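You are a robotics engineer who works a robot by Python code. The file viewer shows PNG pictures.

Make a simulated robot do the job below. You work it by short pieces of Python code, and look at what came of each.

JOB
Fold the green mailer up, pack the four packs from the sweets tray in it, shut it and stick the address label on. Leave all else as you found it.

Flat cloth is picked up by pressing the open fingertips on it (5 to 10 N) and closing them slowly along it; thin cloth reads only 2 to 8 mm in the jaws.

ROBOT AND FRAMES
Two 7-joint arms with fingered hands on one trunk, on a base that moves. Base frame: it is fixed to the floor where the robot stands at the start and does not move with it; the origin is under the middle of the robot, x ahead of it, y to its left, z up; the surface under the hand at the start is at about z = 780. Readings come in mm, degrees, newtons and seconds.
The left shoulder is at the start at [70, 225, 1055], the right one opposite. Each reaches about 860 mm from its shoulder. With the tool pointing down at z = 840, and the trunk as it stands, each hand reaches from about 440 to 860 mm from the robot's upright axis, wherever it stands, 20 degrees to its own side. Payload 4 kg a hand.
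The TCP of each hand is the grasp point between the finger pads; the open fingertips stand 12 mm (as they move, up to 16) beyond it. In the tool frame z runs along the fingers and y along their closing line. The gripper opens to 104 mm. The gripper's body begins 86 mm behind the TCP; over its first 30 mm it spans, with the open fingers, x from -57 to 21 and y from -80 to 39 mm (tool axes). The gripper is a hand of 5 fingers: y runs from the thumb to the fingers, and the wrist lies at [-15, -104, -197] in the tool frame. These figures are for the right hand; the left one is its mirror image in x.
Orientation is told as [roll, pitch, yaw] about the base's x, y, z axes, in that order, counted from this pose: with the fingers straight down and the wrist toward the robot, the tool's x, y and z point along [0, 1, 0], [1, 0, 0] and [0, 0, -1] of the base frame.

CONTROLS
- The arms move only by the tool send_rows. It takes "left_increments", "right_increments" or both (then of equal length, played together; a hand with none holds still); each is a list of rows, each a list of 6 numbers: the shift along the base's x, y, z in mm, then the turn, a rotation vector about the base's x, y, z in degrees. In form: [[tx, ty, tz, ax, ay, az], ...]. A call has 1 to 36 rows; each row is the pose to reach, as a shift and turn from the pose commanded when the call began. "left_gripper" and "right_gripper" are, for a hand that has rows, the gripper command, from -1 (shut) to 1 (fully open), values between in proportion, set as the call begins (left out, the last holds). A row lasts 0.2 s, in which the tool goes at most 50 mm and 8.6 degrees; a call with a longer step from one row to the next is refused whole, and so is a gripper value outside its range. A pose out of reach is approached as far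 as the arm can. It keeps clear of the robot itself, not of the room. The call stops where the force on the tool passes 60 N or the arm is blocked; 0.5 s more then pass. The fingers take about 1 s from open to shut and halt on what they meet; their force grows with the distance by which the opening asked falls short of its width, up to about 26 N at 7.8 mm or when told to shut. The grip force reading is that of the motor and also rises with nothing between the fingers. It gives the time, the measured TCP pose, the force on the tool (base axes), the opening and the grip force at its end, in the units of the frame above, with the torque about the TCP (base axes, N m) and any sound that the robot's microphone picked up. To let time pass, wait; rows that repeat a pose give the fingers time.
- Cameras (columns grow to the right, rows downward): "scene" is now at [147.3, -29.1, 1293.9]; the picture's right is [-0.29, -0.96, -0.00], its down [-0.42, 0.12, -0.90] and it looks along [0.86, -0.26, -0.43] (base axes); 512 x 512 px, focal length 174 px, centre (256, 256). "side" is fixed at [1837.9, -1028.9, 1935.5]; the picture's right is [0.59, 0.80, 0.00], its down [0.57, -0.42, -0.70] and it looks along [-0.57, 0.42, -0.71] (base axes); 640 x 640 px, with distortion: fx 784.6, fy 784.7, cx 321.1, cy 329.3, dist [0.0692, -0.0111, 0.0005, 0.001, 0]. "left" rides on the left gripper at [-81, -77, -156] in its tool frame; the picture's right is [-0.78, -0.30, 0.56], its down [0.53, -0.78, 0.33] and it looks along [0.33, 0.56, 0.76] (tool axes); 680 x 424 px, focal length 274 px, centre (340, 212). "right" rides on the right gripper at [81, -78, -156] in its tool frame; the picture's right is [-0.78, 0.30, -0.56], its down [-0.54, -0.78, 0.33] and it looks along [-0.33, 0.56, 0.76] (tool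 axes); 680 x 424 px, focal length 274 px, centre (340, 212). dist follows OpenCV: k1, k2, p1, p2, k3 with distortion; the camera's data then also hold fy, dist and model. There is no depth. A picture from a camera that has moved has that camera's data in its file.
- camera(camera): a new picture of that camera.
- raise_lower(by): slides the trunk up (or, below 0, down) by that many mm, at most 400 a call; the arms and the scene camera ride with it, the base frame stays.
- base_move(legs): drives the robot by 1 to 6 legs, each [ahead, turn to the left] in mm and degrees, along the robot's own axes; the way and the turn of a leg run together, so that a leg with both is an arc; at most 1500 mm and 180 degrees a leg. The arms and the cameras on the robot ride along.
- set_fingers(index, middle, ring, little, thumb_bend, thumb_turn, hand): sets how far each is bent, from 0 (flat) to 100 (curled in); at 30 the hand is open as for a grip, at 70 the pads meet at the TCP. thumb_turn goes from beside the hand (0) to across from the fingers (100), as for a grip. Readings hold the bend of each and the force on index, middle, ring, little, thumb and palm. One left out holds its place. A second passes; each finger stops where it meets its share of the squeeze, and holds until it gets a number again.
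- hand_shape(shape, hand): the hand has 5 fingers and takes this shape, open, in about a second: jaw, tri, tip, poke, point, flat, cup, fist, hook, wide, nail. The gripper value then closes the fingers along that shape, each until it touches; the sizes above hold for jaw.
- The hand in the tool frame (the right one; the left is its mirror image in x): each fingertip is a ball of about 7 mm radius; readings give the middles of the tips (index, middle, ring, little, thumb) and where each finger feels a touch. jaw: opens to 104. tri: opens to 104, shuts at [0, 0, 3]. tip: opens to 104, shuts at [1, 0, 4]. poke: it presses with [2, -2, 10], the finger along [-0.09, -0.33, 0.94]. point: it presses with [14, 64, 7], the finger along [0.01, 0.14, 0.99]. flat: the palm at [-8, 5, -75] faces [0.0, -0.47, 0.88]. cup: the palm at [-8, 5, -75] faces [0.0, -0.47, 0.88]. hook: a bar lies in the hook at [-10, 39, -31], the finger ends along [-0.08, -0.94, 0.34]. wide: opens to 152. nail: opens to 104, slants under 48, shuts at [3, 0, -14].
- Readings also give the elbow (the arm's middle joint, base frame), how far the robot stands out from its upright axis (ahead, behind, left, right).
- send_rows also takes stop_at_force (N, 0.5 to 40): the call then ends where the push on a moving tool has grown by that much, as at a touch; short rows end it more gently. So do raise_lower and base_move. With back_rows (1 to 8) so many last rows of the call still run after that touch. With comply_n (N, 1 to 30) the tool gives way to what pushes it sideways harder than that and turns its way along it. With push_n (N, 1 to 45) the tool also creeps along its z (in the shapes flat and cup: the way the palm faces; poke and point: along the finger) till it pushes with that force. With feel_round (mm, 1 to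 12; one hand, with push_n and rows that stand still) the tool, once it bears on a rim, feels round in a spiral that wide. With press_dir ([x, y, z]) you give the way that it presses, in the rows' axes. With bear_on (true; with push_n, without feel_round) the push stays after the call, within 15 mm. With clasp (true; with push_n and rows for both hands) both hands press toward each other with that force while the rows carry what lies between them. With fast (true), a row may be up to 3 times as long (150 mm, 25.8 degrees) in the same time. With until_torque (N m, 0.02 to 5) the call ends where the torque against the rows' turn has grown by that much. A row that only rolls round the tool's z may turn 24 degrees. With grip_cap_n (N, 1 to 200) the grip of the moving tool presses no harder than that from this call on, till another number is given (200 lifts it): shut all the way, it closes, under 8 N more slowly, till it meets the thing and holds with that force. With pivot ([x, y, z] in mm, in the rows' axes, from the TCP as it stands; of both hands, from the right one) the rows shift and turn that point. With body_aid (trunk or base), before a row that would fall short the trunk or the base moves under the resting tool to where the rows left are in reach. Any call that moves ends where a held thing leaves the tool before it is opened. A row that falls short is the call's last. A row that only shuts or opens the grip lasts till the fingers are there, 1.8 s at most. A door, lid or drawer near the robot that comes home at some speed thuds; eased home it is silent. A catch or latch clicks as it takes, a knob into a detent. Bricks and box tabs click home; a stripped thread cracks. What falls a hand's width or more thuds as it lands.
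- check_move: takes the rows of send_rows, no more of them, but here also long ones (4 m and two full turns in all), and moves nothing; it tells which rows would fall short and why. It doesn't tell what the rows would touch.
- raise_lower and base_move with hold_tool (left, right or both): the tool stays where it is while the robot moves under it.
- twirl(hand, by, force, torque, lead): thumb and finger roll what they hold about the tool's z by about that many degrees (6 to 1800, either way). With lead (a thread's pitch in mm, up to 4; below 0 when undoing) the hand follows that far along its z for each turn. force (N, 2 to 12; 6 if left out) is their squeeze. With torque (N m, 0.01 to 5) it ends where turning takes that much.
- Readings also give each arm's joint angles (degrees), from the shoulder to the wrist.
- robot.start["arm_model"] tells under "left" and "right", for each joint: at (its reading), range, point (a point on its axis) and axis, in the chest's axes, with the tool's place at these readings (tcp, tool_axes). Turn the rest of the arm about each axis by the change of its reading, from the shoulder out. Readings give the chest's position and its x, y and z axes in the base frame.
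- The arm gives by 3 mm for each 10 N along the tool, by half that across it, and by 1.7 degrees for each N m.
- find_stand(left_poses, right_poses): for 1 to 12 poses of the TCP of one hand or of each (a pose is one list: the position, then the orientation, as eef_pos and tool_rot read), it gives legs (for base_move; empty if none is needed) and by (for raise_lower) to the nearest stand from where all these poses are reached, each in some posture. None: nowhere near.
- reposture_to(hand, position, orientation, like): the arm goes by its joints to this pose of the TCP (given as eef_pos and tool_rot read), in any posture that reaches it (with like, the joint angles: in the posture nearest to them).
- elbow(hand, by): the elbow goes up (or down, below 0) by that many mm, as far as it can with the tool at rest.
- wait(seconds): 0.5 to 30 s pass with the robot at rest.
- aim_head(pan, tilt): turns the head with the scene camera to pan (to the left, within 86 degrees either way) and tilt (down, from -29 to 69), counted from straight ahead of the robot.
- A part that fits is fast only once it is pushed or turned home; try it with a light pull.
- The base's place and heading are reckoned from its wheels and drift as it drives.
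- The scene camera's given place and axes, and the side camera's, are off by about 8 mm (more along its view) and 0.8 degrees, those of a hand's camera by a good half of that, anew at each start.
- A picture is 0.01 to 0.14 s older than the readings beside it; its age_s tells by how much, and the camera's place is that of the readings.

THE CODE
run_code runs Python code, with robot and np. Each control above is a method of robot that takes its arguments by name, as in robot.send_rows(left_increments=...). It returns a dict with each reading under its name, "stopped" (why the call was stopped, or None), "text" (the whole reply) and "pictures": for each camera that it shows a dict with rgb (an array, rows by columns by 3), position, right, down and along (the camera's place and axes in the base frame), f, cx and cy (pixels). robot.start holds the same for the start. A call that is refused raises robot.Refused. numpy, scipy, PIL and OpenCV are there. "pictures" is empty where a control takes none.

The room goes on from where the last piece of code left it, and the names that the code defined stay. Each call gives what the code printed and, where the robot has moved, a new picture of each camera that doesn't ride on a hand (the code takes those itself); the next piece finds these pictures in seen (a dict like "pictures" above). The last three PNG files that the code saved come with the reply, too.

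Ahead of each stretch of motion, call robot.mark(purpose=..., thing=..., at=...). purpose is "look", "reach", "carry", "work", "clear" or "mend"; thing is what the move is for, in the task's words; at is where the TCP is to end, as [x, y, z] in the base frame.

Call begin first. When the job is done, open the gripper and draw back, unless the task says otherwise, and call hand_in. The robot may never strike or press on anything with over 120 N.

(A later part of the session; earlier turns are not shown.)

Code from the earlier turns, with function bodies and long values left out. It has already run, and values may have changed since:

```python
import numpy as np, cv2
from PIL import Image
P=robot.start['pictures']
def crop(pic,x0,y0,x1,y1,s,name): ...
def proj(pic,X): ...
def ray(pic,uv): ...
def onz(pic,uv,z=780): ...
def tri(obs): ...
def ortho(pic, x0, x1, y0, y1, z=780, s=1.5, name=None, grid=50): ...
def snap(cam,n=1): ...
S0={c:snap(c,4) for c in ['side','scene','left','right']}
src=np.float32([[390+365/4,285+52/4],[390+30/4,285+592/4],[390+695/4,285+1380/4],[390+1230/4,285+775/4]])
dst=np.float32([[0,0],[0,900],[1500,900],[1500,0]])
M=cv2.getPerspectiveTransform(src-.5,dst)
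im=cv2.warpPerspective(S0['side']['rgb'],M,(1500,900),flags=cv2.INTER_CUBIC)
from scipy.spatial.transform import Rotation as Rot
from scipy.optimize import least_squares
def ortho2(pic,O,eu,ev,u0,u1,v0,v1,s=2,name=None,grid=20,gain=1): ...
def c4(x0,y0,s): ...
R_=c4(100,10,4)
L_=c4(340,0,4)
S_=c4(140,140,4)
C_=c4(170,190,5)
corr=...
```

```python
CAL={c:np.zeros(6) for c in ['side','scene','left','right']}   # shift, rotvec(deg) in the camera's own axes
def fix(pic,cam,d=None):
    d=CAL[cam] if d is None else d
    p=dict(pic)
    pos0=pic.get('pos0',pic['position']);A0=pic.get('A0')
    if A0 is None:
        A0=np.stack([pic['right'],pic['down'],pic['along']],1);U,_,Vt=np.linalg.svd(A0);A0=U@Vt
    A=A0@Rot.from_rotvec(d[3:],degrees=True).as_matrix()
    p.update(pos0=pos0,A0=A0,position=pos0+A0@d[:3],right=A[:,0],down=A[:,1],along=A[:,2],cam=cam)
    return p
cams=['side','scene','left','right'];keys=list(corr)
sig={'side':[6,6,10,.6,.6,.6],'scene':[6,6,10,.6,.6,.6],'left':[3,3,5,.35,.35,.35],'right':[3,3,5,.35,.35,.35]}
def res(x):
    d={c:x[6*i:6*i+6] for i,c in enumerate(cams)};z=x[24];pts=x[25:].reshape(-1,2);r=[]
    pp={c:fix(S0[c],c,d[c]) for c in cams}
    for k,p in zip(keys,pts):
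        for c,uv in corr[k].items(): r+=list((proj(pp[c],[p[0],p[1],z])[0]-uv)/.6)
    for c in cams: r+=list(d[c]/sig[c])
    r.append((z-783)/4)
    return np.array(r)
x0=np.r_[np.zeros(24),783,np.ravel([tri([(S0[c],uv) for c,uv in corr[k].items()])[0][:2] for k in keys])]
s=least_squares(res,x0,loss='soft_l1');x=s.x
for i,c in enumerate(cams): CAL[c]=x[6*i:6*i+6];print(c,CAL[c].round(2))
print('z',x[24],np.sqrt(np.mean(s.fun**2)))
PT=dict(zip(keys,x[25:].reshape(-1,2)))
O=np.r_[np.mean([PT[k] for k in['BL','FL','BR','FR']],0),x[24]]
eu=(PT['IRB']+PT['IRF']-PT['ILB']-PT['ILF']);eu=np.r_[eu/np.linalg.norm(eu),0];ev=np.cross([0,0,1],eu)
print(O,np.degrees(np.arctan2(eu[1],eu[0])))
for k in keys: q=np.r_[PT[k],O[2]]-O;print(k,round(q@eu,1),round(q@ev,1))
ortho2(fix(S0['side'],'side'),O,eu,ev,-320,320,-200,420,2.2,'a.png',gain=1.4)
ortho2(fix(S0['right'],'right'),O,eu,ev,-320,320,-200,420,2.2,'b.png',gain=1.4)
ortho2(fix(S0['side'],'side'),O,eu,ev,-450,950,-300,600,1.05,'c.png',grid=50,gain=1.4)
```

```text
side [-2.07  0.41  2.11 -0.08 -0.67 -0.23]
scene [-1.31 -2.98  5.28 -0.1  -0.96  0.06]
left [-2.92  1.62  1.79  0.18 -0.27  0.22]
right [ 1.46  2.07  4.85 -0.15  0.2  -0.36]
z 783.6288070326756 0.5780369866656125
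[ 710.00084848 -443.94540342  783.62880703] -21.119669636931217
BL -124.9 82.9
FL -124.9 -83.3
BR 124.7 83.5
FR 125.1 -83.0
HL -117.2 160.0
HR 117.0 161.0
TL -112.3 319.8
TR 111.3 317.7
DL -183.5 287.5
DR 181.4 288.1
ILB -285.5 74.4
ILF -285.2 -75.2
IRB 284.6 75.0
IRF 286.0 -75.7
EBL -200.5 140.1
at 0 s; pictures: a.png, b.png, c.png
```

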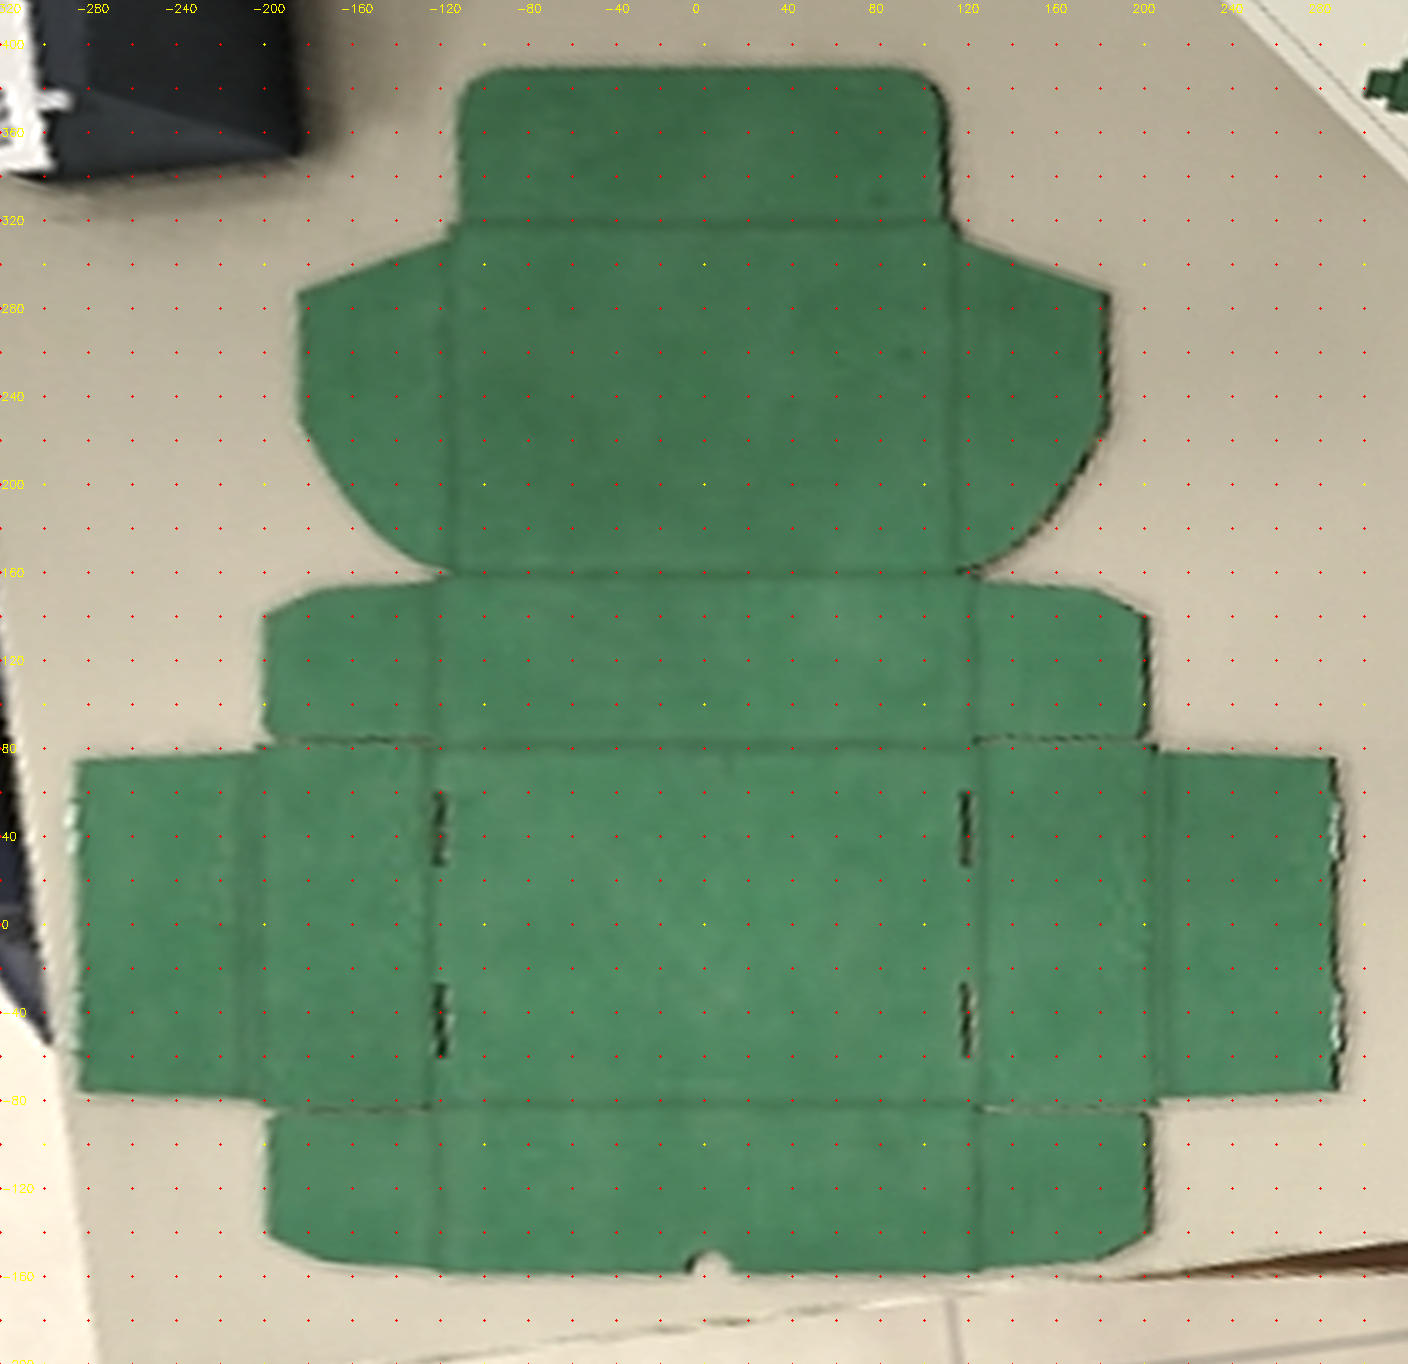

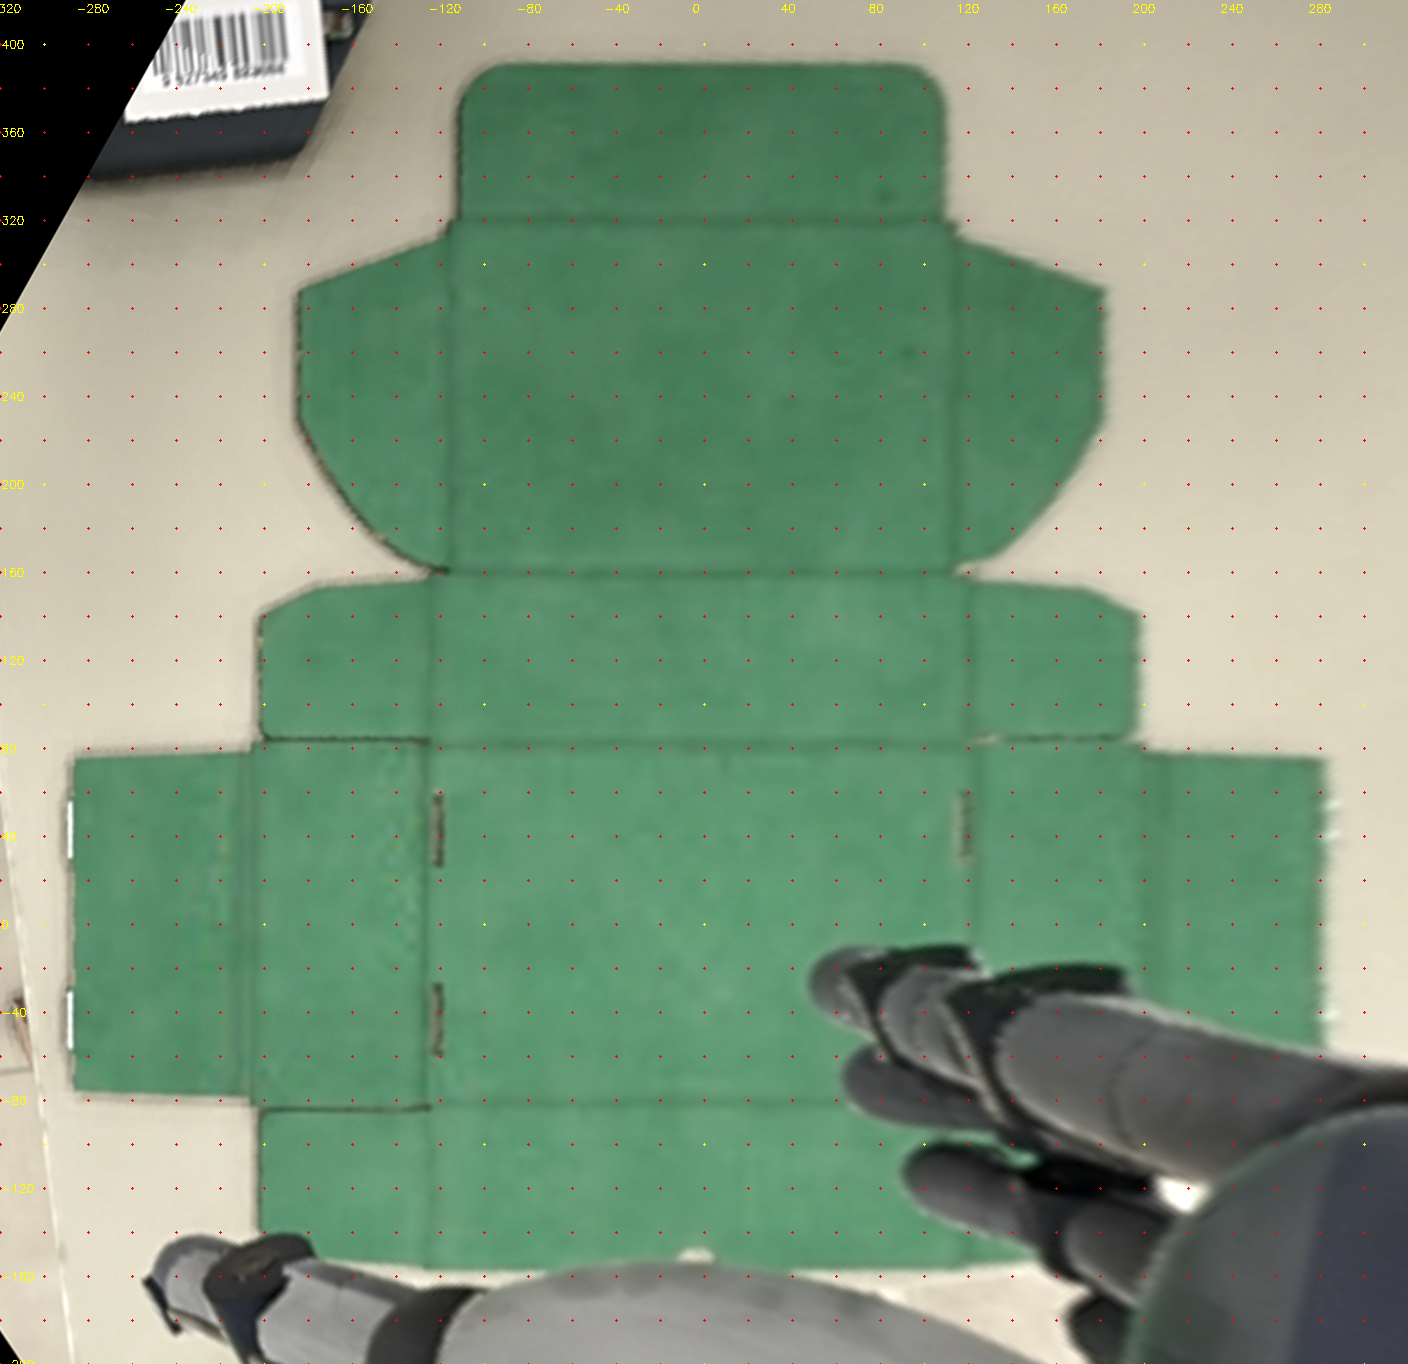

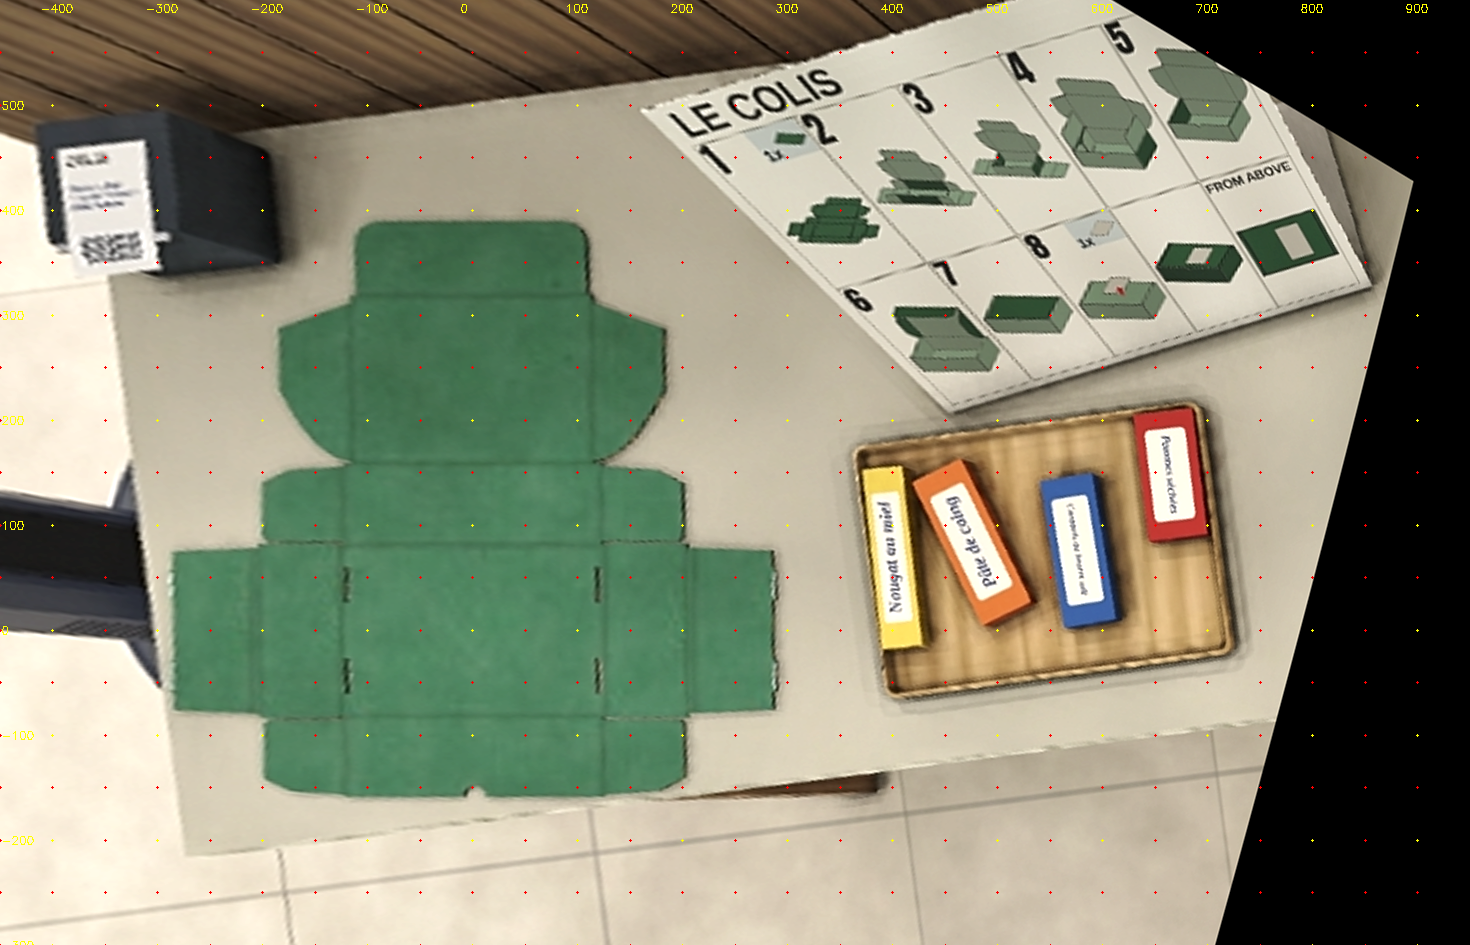

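```python
Sf={c:fix(S0[c],c) for c in cams}
a=ortho(Sf['side'],-1200,1600,-1800,800,z=0,s=.4,grid=200)
b=ortho(Sf['scene'],-1200,1600,-1800,800,z=0,s=.4,grid=200)
Image.fromarray(a).save('a.png');Image.fromarray(b).save('b.png')
for n,uv in dict(wall1=(174,492),wall2=(193,490),leg1=(220,455),leg2=(328,450)).items(): print(n,onz(Sf['scene'],uv,0).round())
print('wall left cam',onz(Sf['left'],(707/1.5,522/1.5),0).round())
T1=O-274*eu-215*ev;T2=O+760*eu-86*ev;T3=O-345*eu+335*ev
print(T1,T2,T3,np.degrees(np.arctan2(*(T2-T1)[1::-1])))
im=np.hstack([cv2.resize(S0['side']['rgb'][0:150,120:240],None,fx=6,fy=6,interpolation=cv2.INTER_CUBIC),cv2.resize(S0['scene']['rgb'][170:320,320:440],None,fx=6,fy=6,interpolation=cv2.INTER_CUBIC)])
Image.fromarray(im).save('c.png')
```

```text
wall1 [489. 271.   0.]
wall2 [472. 188.   0.]
leg1 [548.  61.   0.]
leg2 [ 413. -478.    0.]
wall left cam [463. 171.   0.]
[ 376.9372878  -545.77695329  783.62880703] [1387.96429914 -798.00974725  783.62880703] [508.88075378  -7.1380002  783.62880703] -14.008293516200034
at 0 s; pictures: a.png, b.png, c.png
```

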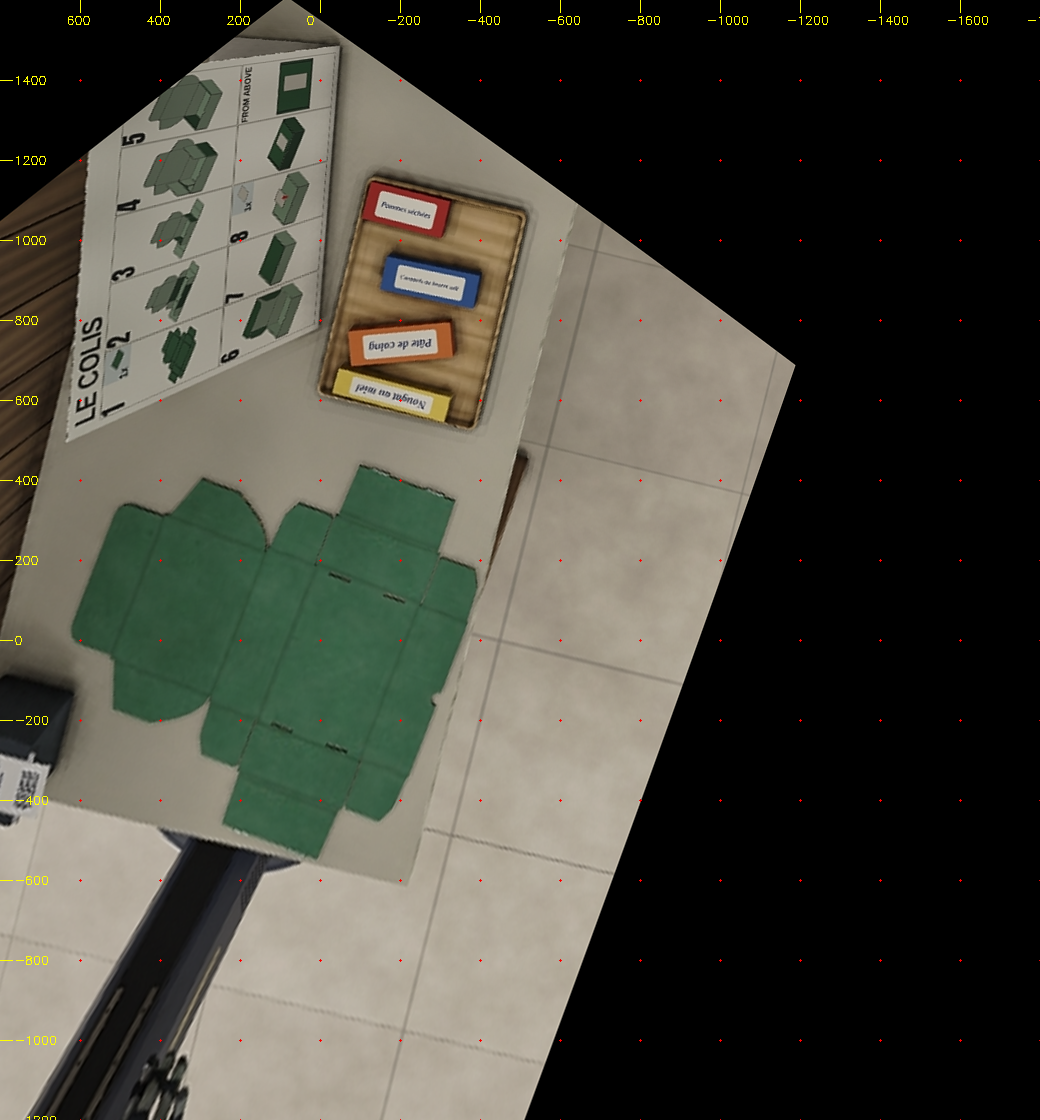

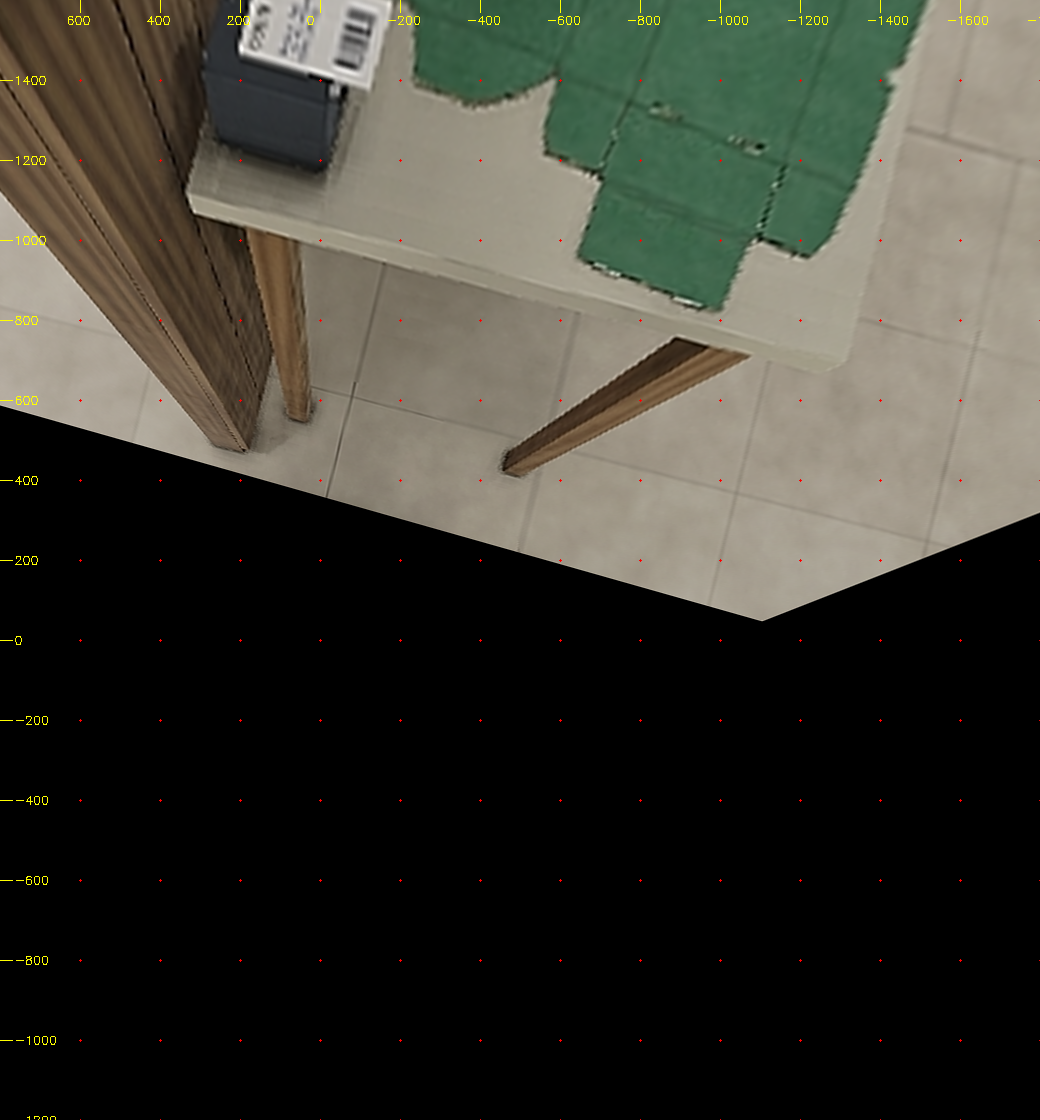

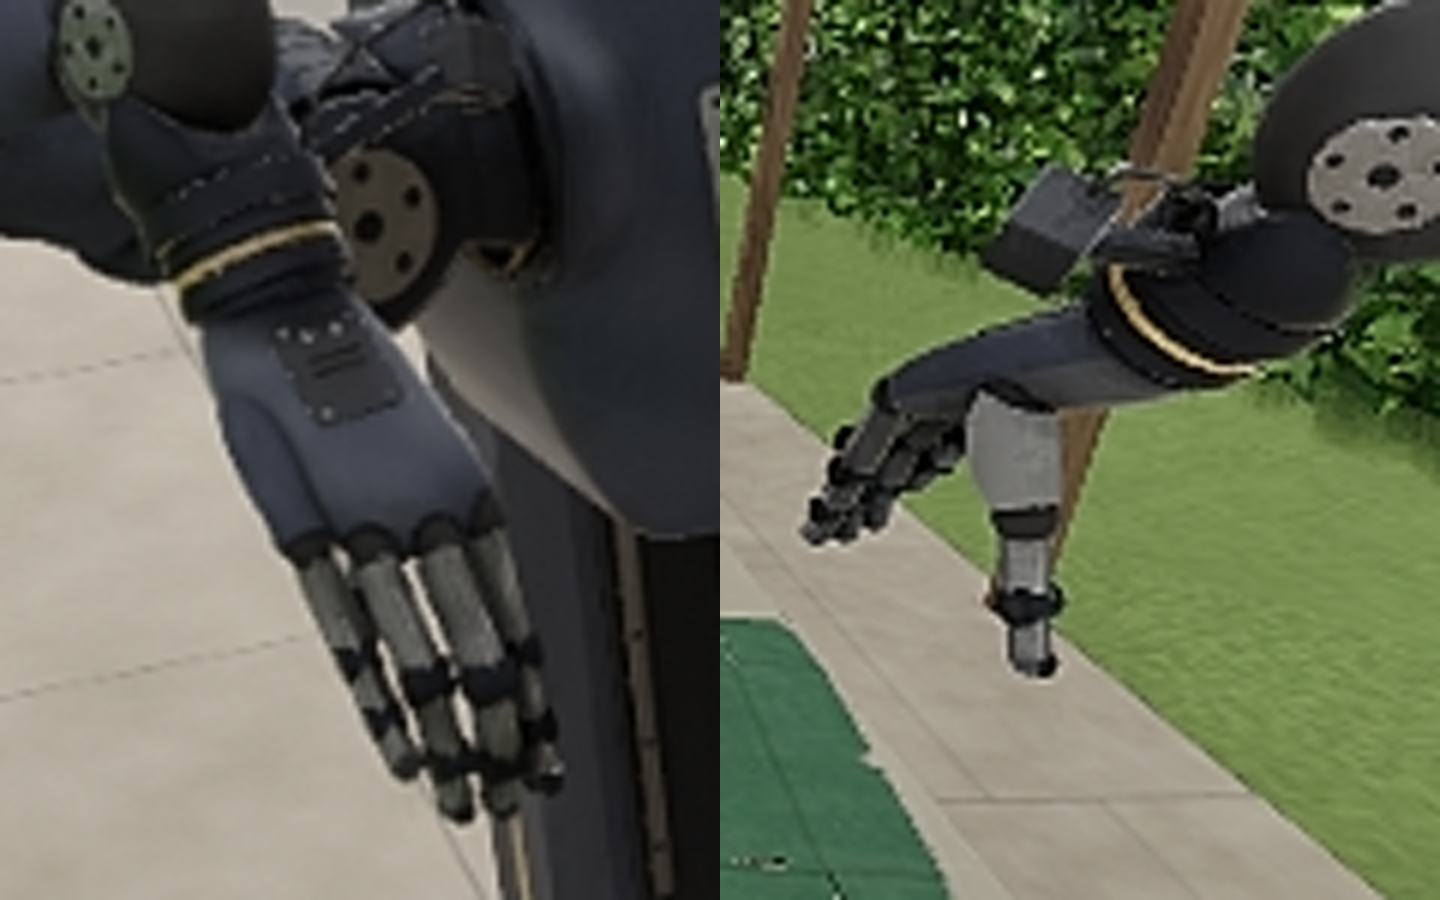

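```python
crop(S0['scene'],280,0,512,400,3,'a.png')
for n,uv in dict(p2=(322.5,233),p3=(302,215),e1=(512,384),e2=(400,297),p1=(368,268)).items(): print(n,onz(Sf['scene'],uv,0).round())
for n,uv in dict(p2=(752/1.5,(858-636)/1.5),p3=(771/1.5,(778-636)/1.5)).items(): print(n,onz(Sf['right'],uv,0).round())
print(tri([(Sf['scene'],(405,175)),(Sf['right'],(950/1.5,(955-636)/1.5))]))
# direction of the near post from both cameras
for c,uv in (('scene',(405,175)),('scene',(433,85)),('right',(950/1.5,(955-636)/1.5))):
    d=ray(Sf[c],uv);print(c,Sf[c]['position'].round(),np.degrees(np.arctan2(d[1],d[0])))
AM=robot.start['arm_model']
def fk(h,q):
    m=AM[h];R=np.eye(3);t=np.zeros(3);pts=[];axs=[]
    for i in range(7):
        p=R@np.array(m['point'][i])+t;a=R@np.array(m['axis'][i]);a/=np.linalg.norm(a);pts.append(p);axs.append(a)
        Ri=Rot.from_rotvec(a*np.radians(q[i]-m['at'][i])).as_matrix()
        R=Ri@R;t=Ri@(t-p)+p
    return R@np.array(m['tcp'])+t,R@np.array(m['tool_axes']).T,np.array(pts),np.array(axs)
for h in AM:
    p,R,pts,ax=fk(h,AM[h]['at']);w=p+R@np.array([-15 if h=='right' else 15,-104,-197])
    print(h,np.linalg.norm(pts[3]-pts[1]),np.linalg.norm(w-pts[3]),w,pts[5])
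```

```text
p2 [ 3478. -2572.     0.]
p3 [ 5310. -3061.     0.]
e1 [  340. -1856.     0.]
e2 [ 1230. -2027.     0.]
p1 [ 1863. -2227.     0.]
p2 [ 3554. -2620.     0.]
p3 [ 5400. -3087.     0.]
(array([ -78.23853144,  304.00316164, 1301.55906999]), [11.315417276812923, 11.315417276812932])
scene [ 153.  -30. 1294.] -53.62403559161235
scene [ 153.  -30. 1294.] -53.348858154019865
right [ 396. -310. 1218.] -53.18853063496624
left 330.5886567926976 310.553714321468 [404.2818  32.7301 180.0881] [403.8  32.8 180.4]
right 330.69874508379985 311.00764451085445 [ 367.3227 -402.4617  207.8149] [ 366.9 -402.5  208. ]
at 0 s; pictures: a.png
```

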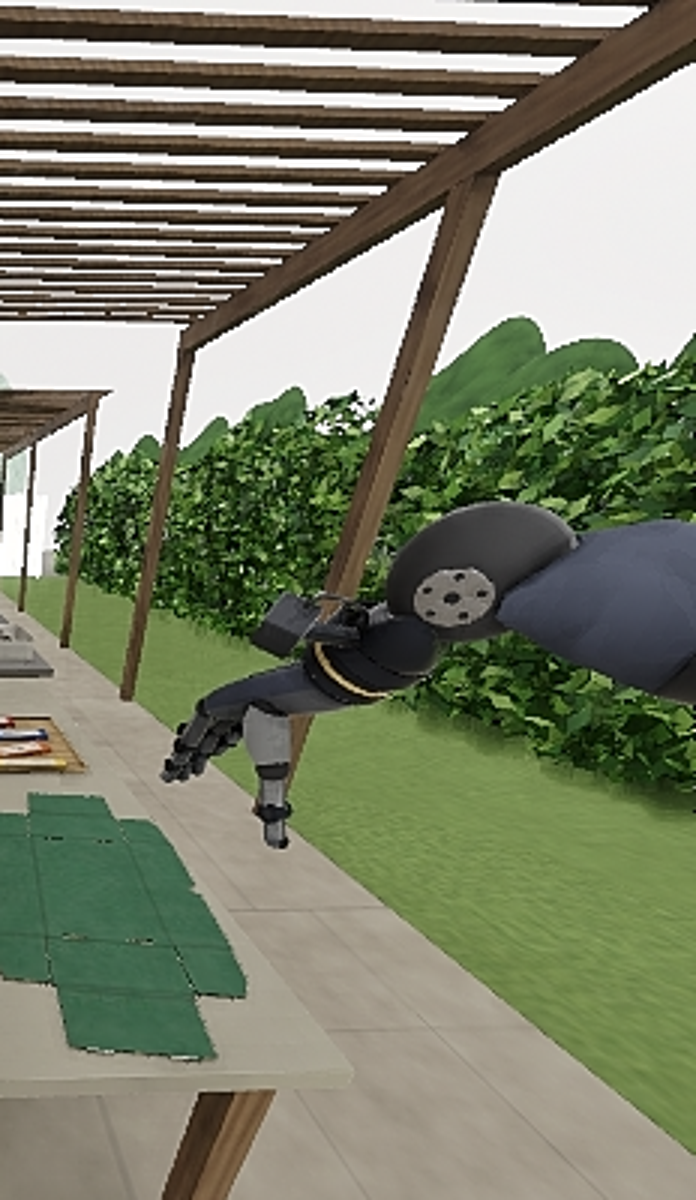

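```python
def tile(items,name,s):
    ims=[]
    for pic,(cx,cy),r in items:
        im=Image.fromarray(pic['rgb']).crop((int(cx-r),int(cy-r),int(cx+r),int(cy+r))).resize((s,s),Image.BICUBIC)
        a=np.array(im).astype(float)/255;ims.append((a**0.6*255).astype(np.uint8))
    n=2;rows=[np.hstack(ims[i:i+n]) for i in range(0,len(ims),n)]
    Image.fromarray(np.vstack(rows)).save(name)
tile([(S0['right'],(360,195),36),(S0['right'],(300,350),36),(S0['left'],(305,200),36),(S0['left'],(358,352),36)],'a.png',650)
```

```text
at 0 s; pictures: a.png
```

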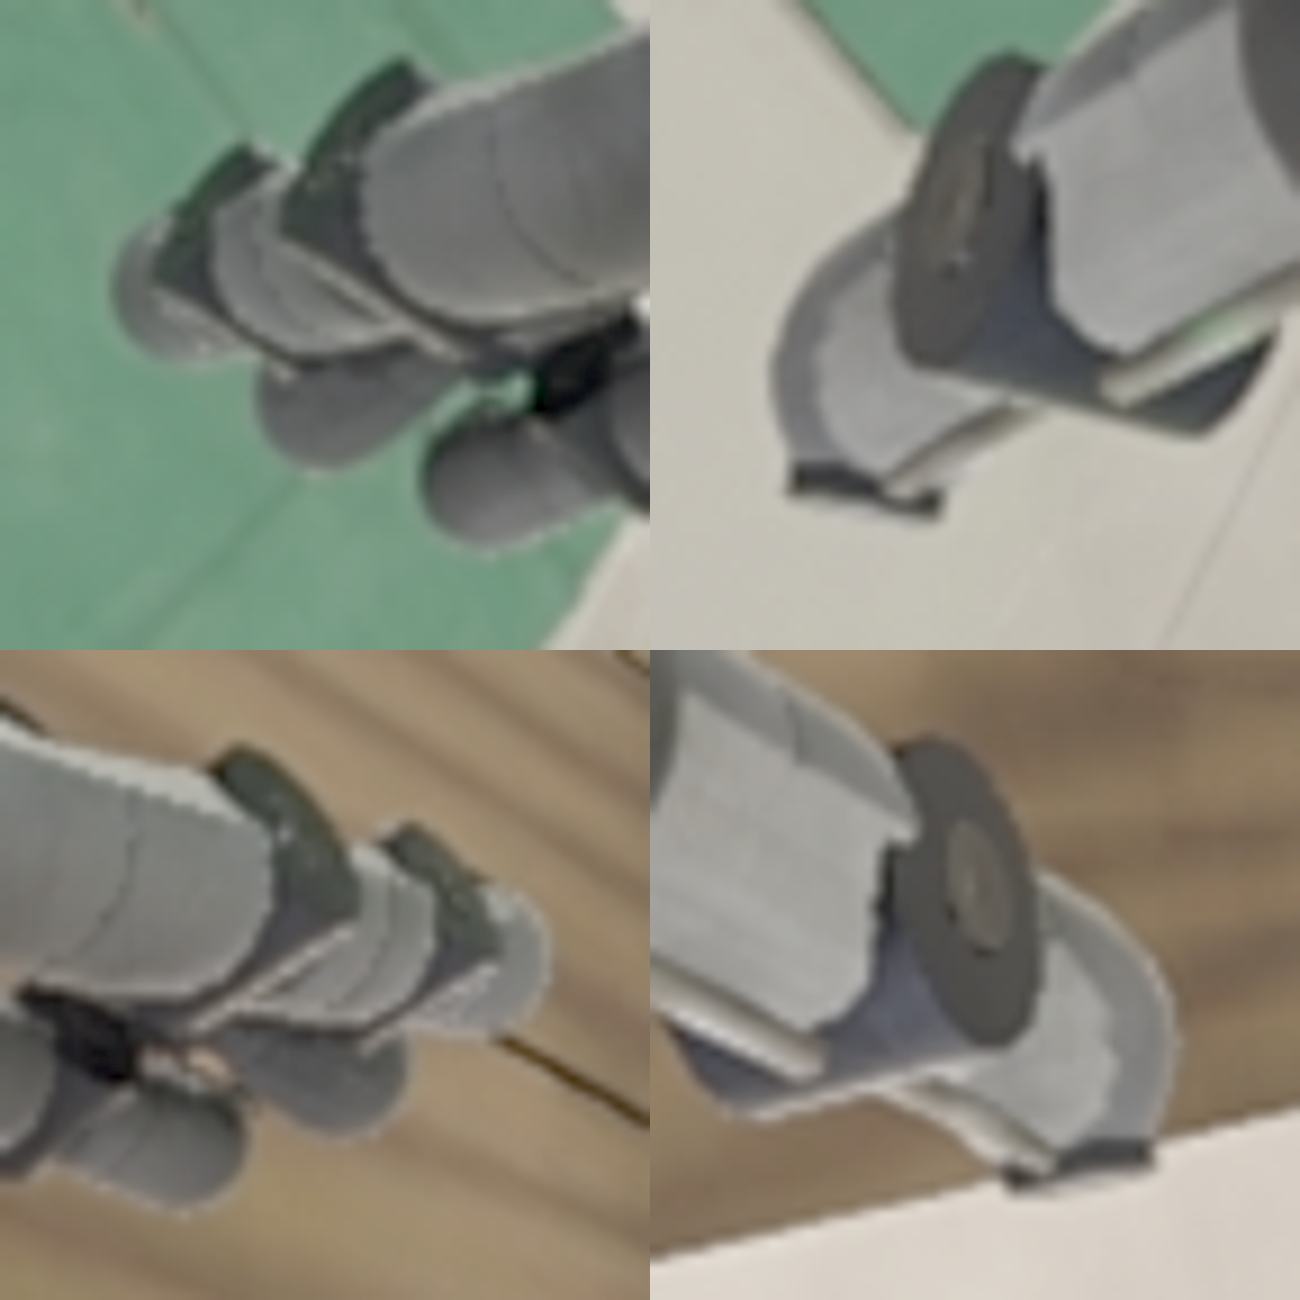

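```python
def simlegs(legs,p0=(3.6,-.4,-.1)):
    x,y,h=p0;out=[]
    for d,t in legs:
        n=60
        for i in range(n):
            h+=t/n/2;x+=d/n*np.cos(np.radians(h));y+=d/n*np.sin(np.radians(h));h+=t/n/2;out.append((x,y,h))
    return np.array(out)
tgt=(O-520*ev)[:2];HD=np.degrees(np.arctan2(ev[1],ev[0]))
def mk(v): return [[-170,-15],[0,-62],[v[0],0],[v[1],77],[0,HD+.1]]
s=least_squares(lambda v:simlegs(mk(v))[-1,:2]-tgt,[560,730]);legs=np.round(mk(s.x),1).tolist();print(legs,tgt)
tr=simlegs(legs)
def body(p): 
    c,s_=np.cos(np.radians(tr[:,2])),np.sin(np.radians(tr[:,2]));return np.stack([tr[:,0]+c*p[0]-s_*p[1],tr[:,1]+s_*p[0]+c*p[1]],1)
cl={'elbow-wall':np.linalg.norm(body((392,300))-[468,180],axis=1).min(),'wrist-wall':np.linalg.norm(body((570,40))-[468,180],axis=1).min(),'axis-corner':np.linalg.norm(body((0,0))-T1[:2],axis=1).min(),'axis-leg':np.linalg.norm(body((0,0))-[440,-480],axis=1).min()}
print(cl)
def show(r,hands=('left','right'),more=False):
    print('t',r.get('clock'),'stopped',r.get('stopped'),[ (k,r[k]) for k in r if 'sound' in k or 'heard' in k])
    print(r['text'] if more else '')
if cl['elbow-wall']>120 and cl['axis-corner']>300 and cl['axis-leg']>350:
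    robot.mark(purpose='reach',thing='green mailer',at=[float(tgt[0]+160),float(tgt[1]+480),1040])
    r=robot.base_move(legs=legs);print(r['text'])
    r=robot.aim_head(pan=0,tilt=50);print(r['text'])
```

```text
[[-170.0, -15.0], [0.0, -62.0], [505.4, 0.0], [793.1, 77.0], [0.0, 69.0]] [ 522.63597219 -929.01694777]
{'elbow-wall': np.float64(134.10868695009972), 'wrist-wall': np.float64(176.94094830325926), 'axis-corner': np.float64(336.5297703162569), 'axis-leg': np.float64(426.0949960466807)}
clock: 13.7
left_eef_pos: [708.2, -450.9, 1037.3]
left_tool_rot: [-0.1, -0.1, 68.3]
left_contact_force: [0.3, -0.5, 0.2]
left_torque: [0.02, 0.03, -0.01]
left_finger_gap: 103.8
left_grasp_force: 0.1
left_shape: jaw
left_bend: [30.0, 30.0, 30.0, 30.0, 30.0, 97.0]
left_finger forces: [0.0, 0.0, 0.1, 0.0, 0.1, 0.1]
left_fingertips: [[-5.9, 57.9, 2.6], [10.9, 58.8, 3.8], [28.0, 60.0, 0.1], [43.2, 57.9, -19.3], [-0.7, -58.6, 1.2]]
left_joint angles: [91.3, 15.5, -57.9, 104.0, 58.5, -115.3, 71.3]
left_elbow: [406.1, -454.8, 1073.0]
right_eef_pos: [1071.0, -634.2, 1064.4]
right_tool_rot: [0.0, 0.0, 68.4]
right_contact_force: [-0.5, 0.2, 0.2]
right_torque: [-0.01, -0.03, 0.0]
right_finger_gap: 103.4
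right_grasp_force: 0.0
right_shape: jaw
right_bend: [30.0, 30.0, 30.0, 30.0, 30.0, 97.0]
right_finger forces: [0.0, 0.0, 0.1, 0.1, 0.0, 0.1]
right_fingertips: [[6.4, 58.3, 2.9], [-11.4, 59.0, 4.4], [-27.5, 59.1, 0.0], [-43.4, 57.3, -18.8], [-0.4, -59.0, 1.6]]
right_joint angles: [1.7, 116.2, 18.2, 109.1, 105.0, -65.2, 27.9]
right_elbow: [1048.0, -1044.5, 1207.3]
trunk travel left (down, up): [-550.0, 390.0]
robot x, y, heading: [536.6, -935.0, 68.5]
stands out: [585.0, 270.0, 366.0, 597.0]
chest position: [535.6, -930.4, 1055.7]
chest axes: [[0.3689, 0.9295, 0.0], [-0.9295, 0.3689, 0.0006], [0.0006, -0.0003, 1.0]]
head pan, tilt: [-16.6, 25.7]
cut short: leg 4
clock: 14.9
left_eef_pos: [707.8, -450.6, 1037.3]
left_tool_rot: [-0.1, -0.1, 68.3]
left_contact_force: [-0.4, 0.0, 0.6]
left_torque: [0.01, 0.0, -0.02]
left_finger_gap: 103.8
left_grasp_force: 0.1
left_shape: jaw
left_bend: [30.0, 30.0, 30.0, 30.0, 30.0, 97.0]
left_finger forces: [0.0, 0.0, 0.0, 0.1, 0.1, 0.0]
left_fingertips: [[-5.9, 57.9, 2.6], [10.9, 58.8, 3.8], [28.0, 60.0, 0.1], [43.2, 57.9, -19.3], [-0.7, -58.6, 1.2]]
left_joint angles: [91.3, 15.5, -57.9, 104.0, 58.5, -115.3, 71.3]
left_elbow: [406.1, -454.8, 1073.0]
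right_eef_pos: [1070.6, -634.0, 1064.5]
right_tool_rot: [0.0, 0.0, 68.4]
right_contact_force: [0.5, -0.5, 0.0]
right_torque: [0.0, 0.01, 0.0]
right_finger_gap: 103.4
right_grasp_force: 0.1
right_shape: jaw
right_bend: [30.0, 30.0, 30.0, 30.0, 30.0, 97.0]
right_finger forces: [0.0, 0.1, 0.1, 0.0, 0.1, 0.1]
right_fingertips: [[6.4, 58.3, 2.9], [-11.4, 59.0, 4.4], [-27.5, 59.1, 0.0], [-43.4, 57.3, -18.8], [-0.4, -59.0, 1.6]]
right_joint angles: [1.7, 116.2, 18.2, 109.2, 105.0, -65.1, 27.9]
right_elbow: [1048.0, -1044.5, 1207.3]
trunk travel left (down, up): [-550.0, 390.0]
robot x, y, heading: [536.5, -935.0, 68.4]
stands out: [585.0, 270.0, 366.0, 596.0]
chest position: [535.2, -930.1, 1055.7]
chest axes: [[0.369, 0.9294, -0.0001], [-0.9294, 0.369, 0.0001], [0.0002, 0.0001, 1.0]]
head pan, tilt: [-0.1, 49.9]
at 15 s; pictures: scene, side
```

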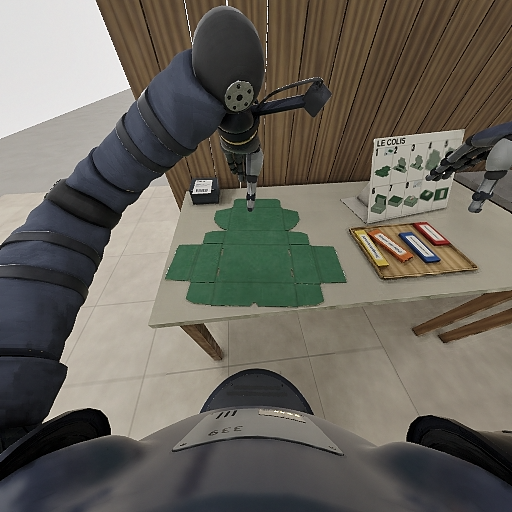

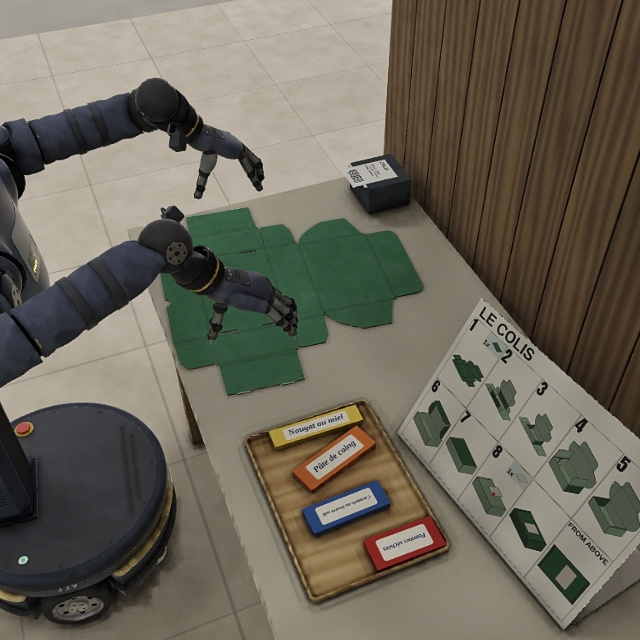

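```python
def mir(p): return [(-a,b) for a,b in p]
earK=[(123,85),(196,85),(200,89),(200,140),(177,153),(123,156.5)]
earF=[(a,-b) for a,b in earK]
dust=[(114,161),(124,162.5),(138,169),(152,181),(168,202),(184,229),(184,288),(114,312)]
outer=[(125.5,-82),(203,-82),(203,82),(125.5,82)];strip=[(203,-79),(210,-78.5),(210,78.5),(203,79)];inner=[(210,-78.5),(285.5,-75),(285.5,75),(210,78.5)]
# name: parent, hinge point, hinge axis (positive angle folds up/in), polygon
PAN={'B':(None,None,None,[(-125.5,-82),(125.5,-82),(125.5,82),(-125.5,82)]),
'F':('B',(0,-82),(-1,0),[(-123,-82),(123,-82),(123,-158),(11,-158),(7,-150),(0,-147),(-7,-150),(-11,-158),(-123,-158)]),
'K':('B',(0,82),(1,0),[(-123,82),(123,82),(123,160),(-123,160)]),
'FR':('F',(123,0),(0,-1),earF),'FL':('F',(-123,0),(0,1),mir(earF)),
'KR':('K',(123,0),(0,-1),earK),'KL':('K',(-123,0),(0,1),mir(earK)),
'L':('K',(0,160),(1,0),[(-114,160),(114,160),(114,318),(-114,318)]),
'DR':('L',(114,0),(0,-1),dust),'DL':('L',(-114,0),(0,1),mir(dust)),
'T':('L',(0,318),(1,0),[(-110,318),(110,318),(110,372),(105,385),(92,390),(-92,390),(-105,385),(-110,372)]),
'OR':('B',(125.5,0),(0,-1),outer),'OL':('B',(-125.5,0),(0,1),mir(outer)),
'SR':('OR',(203,0),(0,-1),strip),'SL':('OL',(-203,0),(0,1),mir(strip)),
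'IR':('SR',(210,0),(0,-1),inner),'IL':('SL',(-210,0),(0,1),mir(inner))}
def Tm(R=None,t=(0,0,0)):
    T=np.eye(4);T[:3,3]=t
    if R is not None:T[:3,:3]=R
    return T
def Rv(v): return Rot.from_rotvec(np.array(v,float),degrees=True).as_matrix()
def ap(T,X): return np.array(X,float)@T[:3,:3].T+T[:3,3]
WF=Tm(np.stack([eu,ev,[0,0,1]],1),O-[0,0,2])      # work frame (u,v,w), w=0 on the table
ST={k:0. for k in PAN if k!='B'};ST.update(u=0.,v=0.,w=2.,yaw=0.,rx=0.,ry=0.)
def panelT(st):
    T={'B':Tm(Rv([0,0,st['yaw']])@Rv([st['rx'],st['ry'],0]),(st['u'],st['v'],st['w']))}
    for k,(par,p,a,poly) in PAN.items():
        if par is None: continue
        R=Rv(np.r_[a,0]*st[k]);p=np.r_[p,0.];T[k]=T[par]@Tm(R,p-R@p)
    return T
def polys(st):
    T=panelT(st);return {k:ap(T[k],np.c_[np.array(PAN[k][3],float),np.zeros(len(PAN[k][3]))]) for k in PAN}
def wproj(pic,X): return proj(pic,ap(WF,np.atleast_2d(X)))
def w2b(X): return ap(WF,X)
def b2w(X): return ap(np.linalg.inv(WF),X)
def overlay(pic,st,s=3,box=None,pts=None,gamma=.8,lines=True,margin=25):
    P_=polys(st);uv={k:wproj(pic,v) for k,v in P_.items()}
    H,W=pic['rgb'].shape[:2]
    if box is None:
        A=np.vstack(list(uv.values()));A=A[~np.isnan(A).any(1)]
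        box=[int(max(0,A[:,0].min()-margin)),int(max(0,A[:,1].min()-margin)),int(min(W,A[:,0].max()+margin)),int(min(H,A[:,1].max()+margin))]
    x0,y0,x1,y1=box
    if s>20: s=s/max(x1-x0,y1-y0)
    im=cv2.resize(pic['rgb'][y0:y1,x0:x1],None,fx=s,fy=s,interpolation=cv2.INTER_CUBIC)
    im=((im/255.)**gamma*255).astype(np.uint8)
    if lines:
        for k,v in uv.items():
            for i in range(len(v)):
                a,b=v[i],v[(i+1)%len(v)]
                if np.isnan(a).any() or np.isnan(b).any() or max(abs(a).max(),abs(b).max())>1e4: continue
                cv2.line(im,tuple(((a-[x0,y0])*s*8).astype(int)),tuple(((b-[x0,y0])*s*8).astype(int)),(255,60,60),1,cv2.LINE_AA,3)
    if pts is not None:
        for p in wproj(pic,pts):
            if not np.isnan(p).any(): cv2.circle(im,tuple(((p-[x0,y0])*s).astype(int)),3,(255,255,0),1)
    cv2.putText(im,'%s x0=%d y0=%d s=%.2f'%(pic.get('cam',''),x0,y0,s),(4,14),0,.45,(255,0,255),1)
    return im
def save(name,*ims,vert=False):
    ax=0 if vert else 1
    n=max(i.shape[1-ax] for i in ims)
    out=[np.pad(i,((0,n-i.shape[0]),(0,0),(0,0)) if ax==1 else ((0,0),(0,n-i.shape[1]),(0,0))) for i in ims]
    Image.fromarray(np.concatenate(out,ax)).save(name)
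def shots(n=2,which=cams): return {c:fix(snap(c,n),c) for c in which}
S1=shots(4)
save('a.png',overlay(S1['scene'],ST,800),overlay(S1['side'],ST,800))
save('b.png',overlay(S1['left'],ST,2,[0,0,680,424]))
save('c.png',overlay(S1['right'],ST,2,[0,0,680,424]))
```

```text
at 15 s; pictures: a.png, b.png, c.png
```

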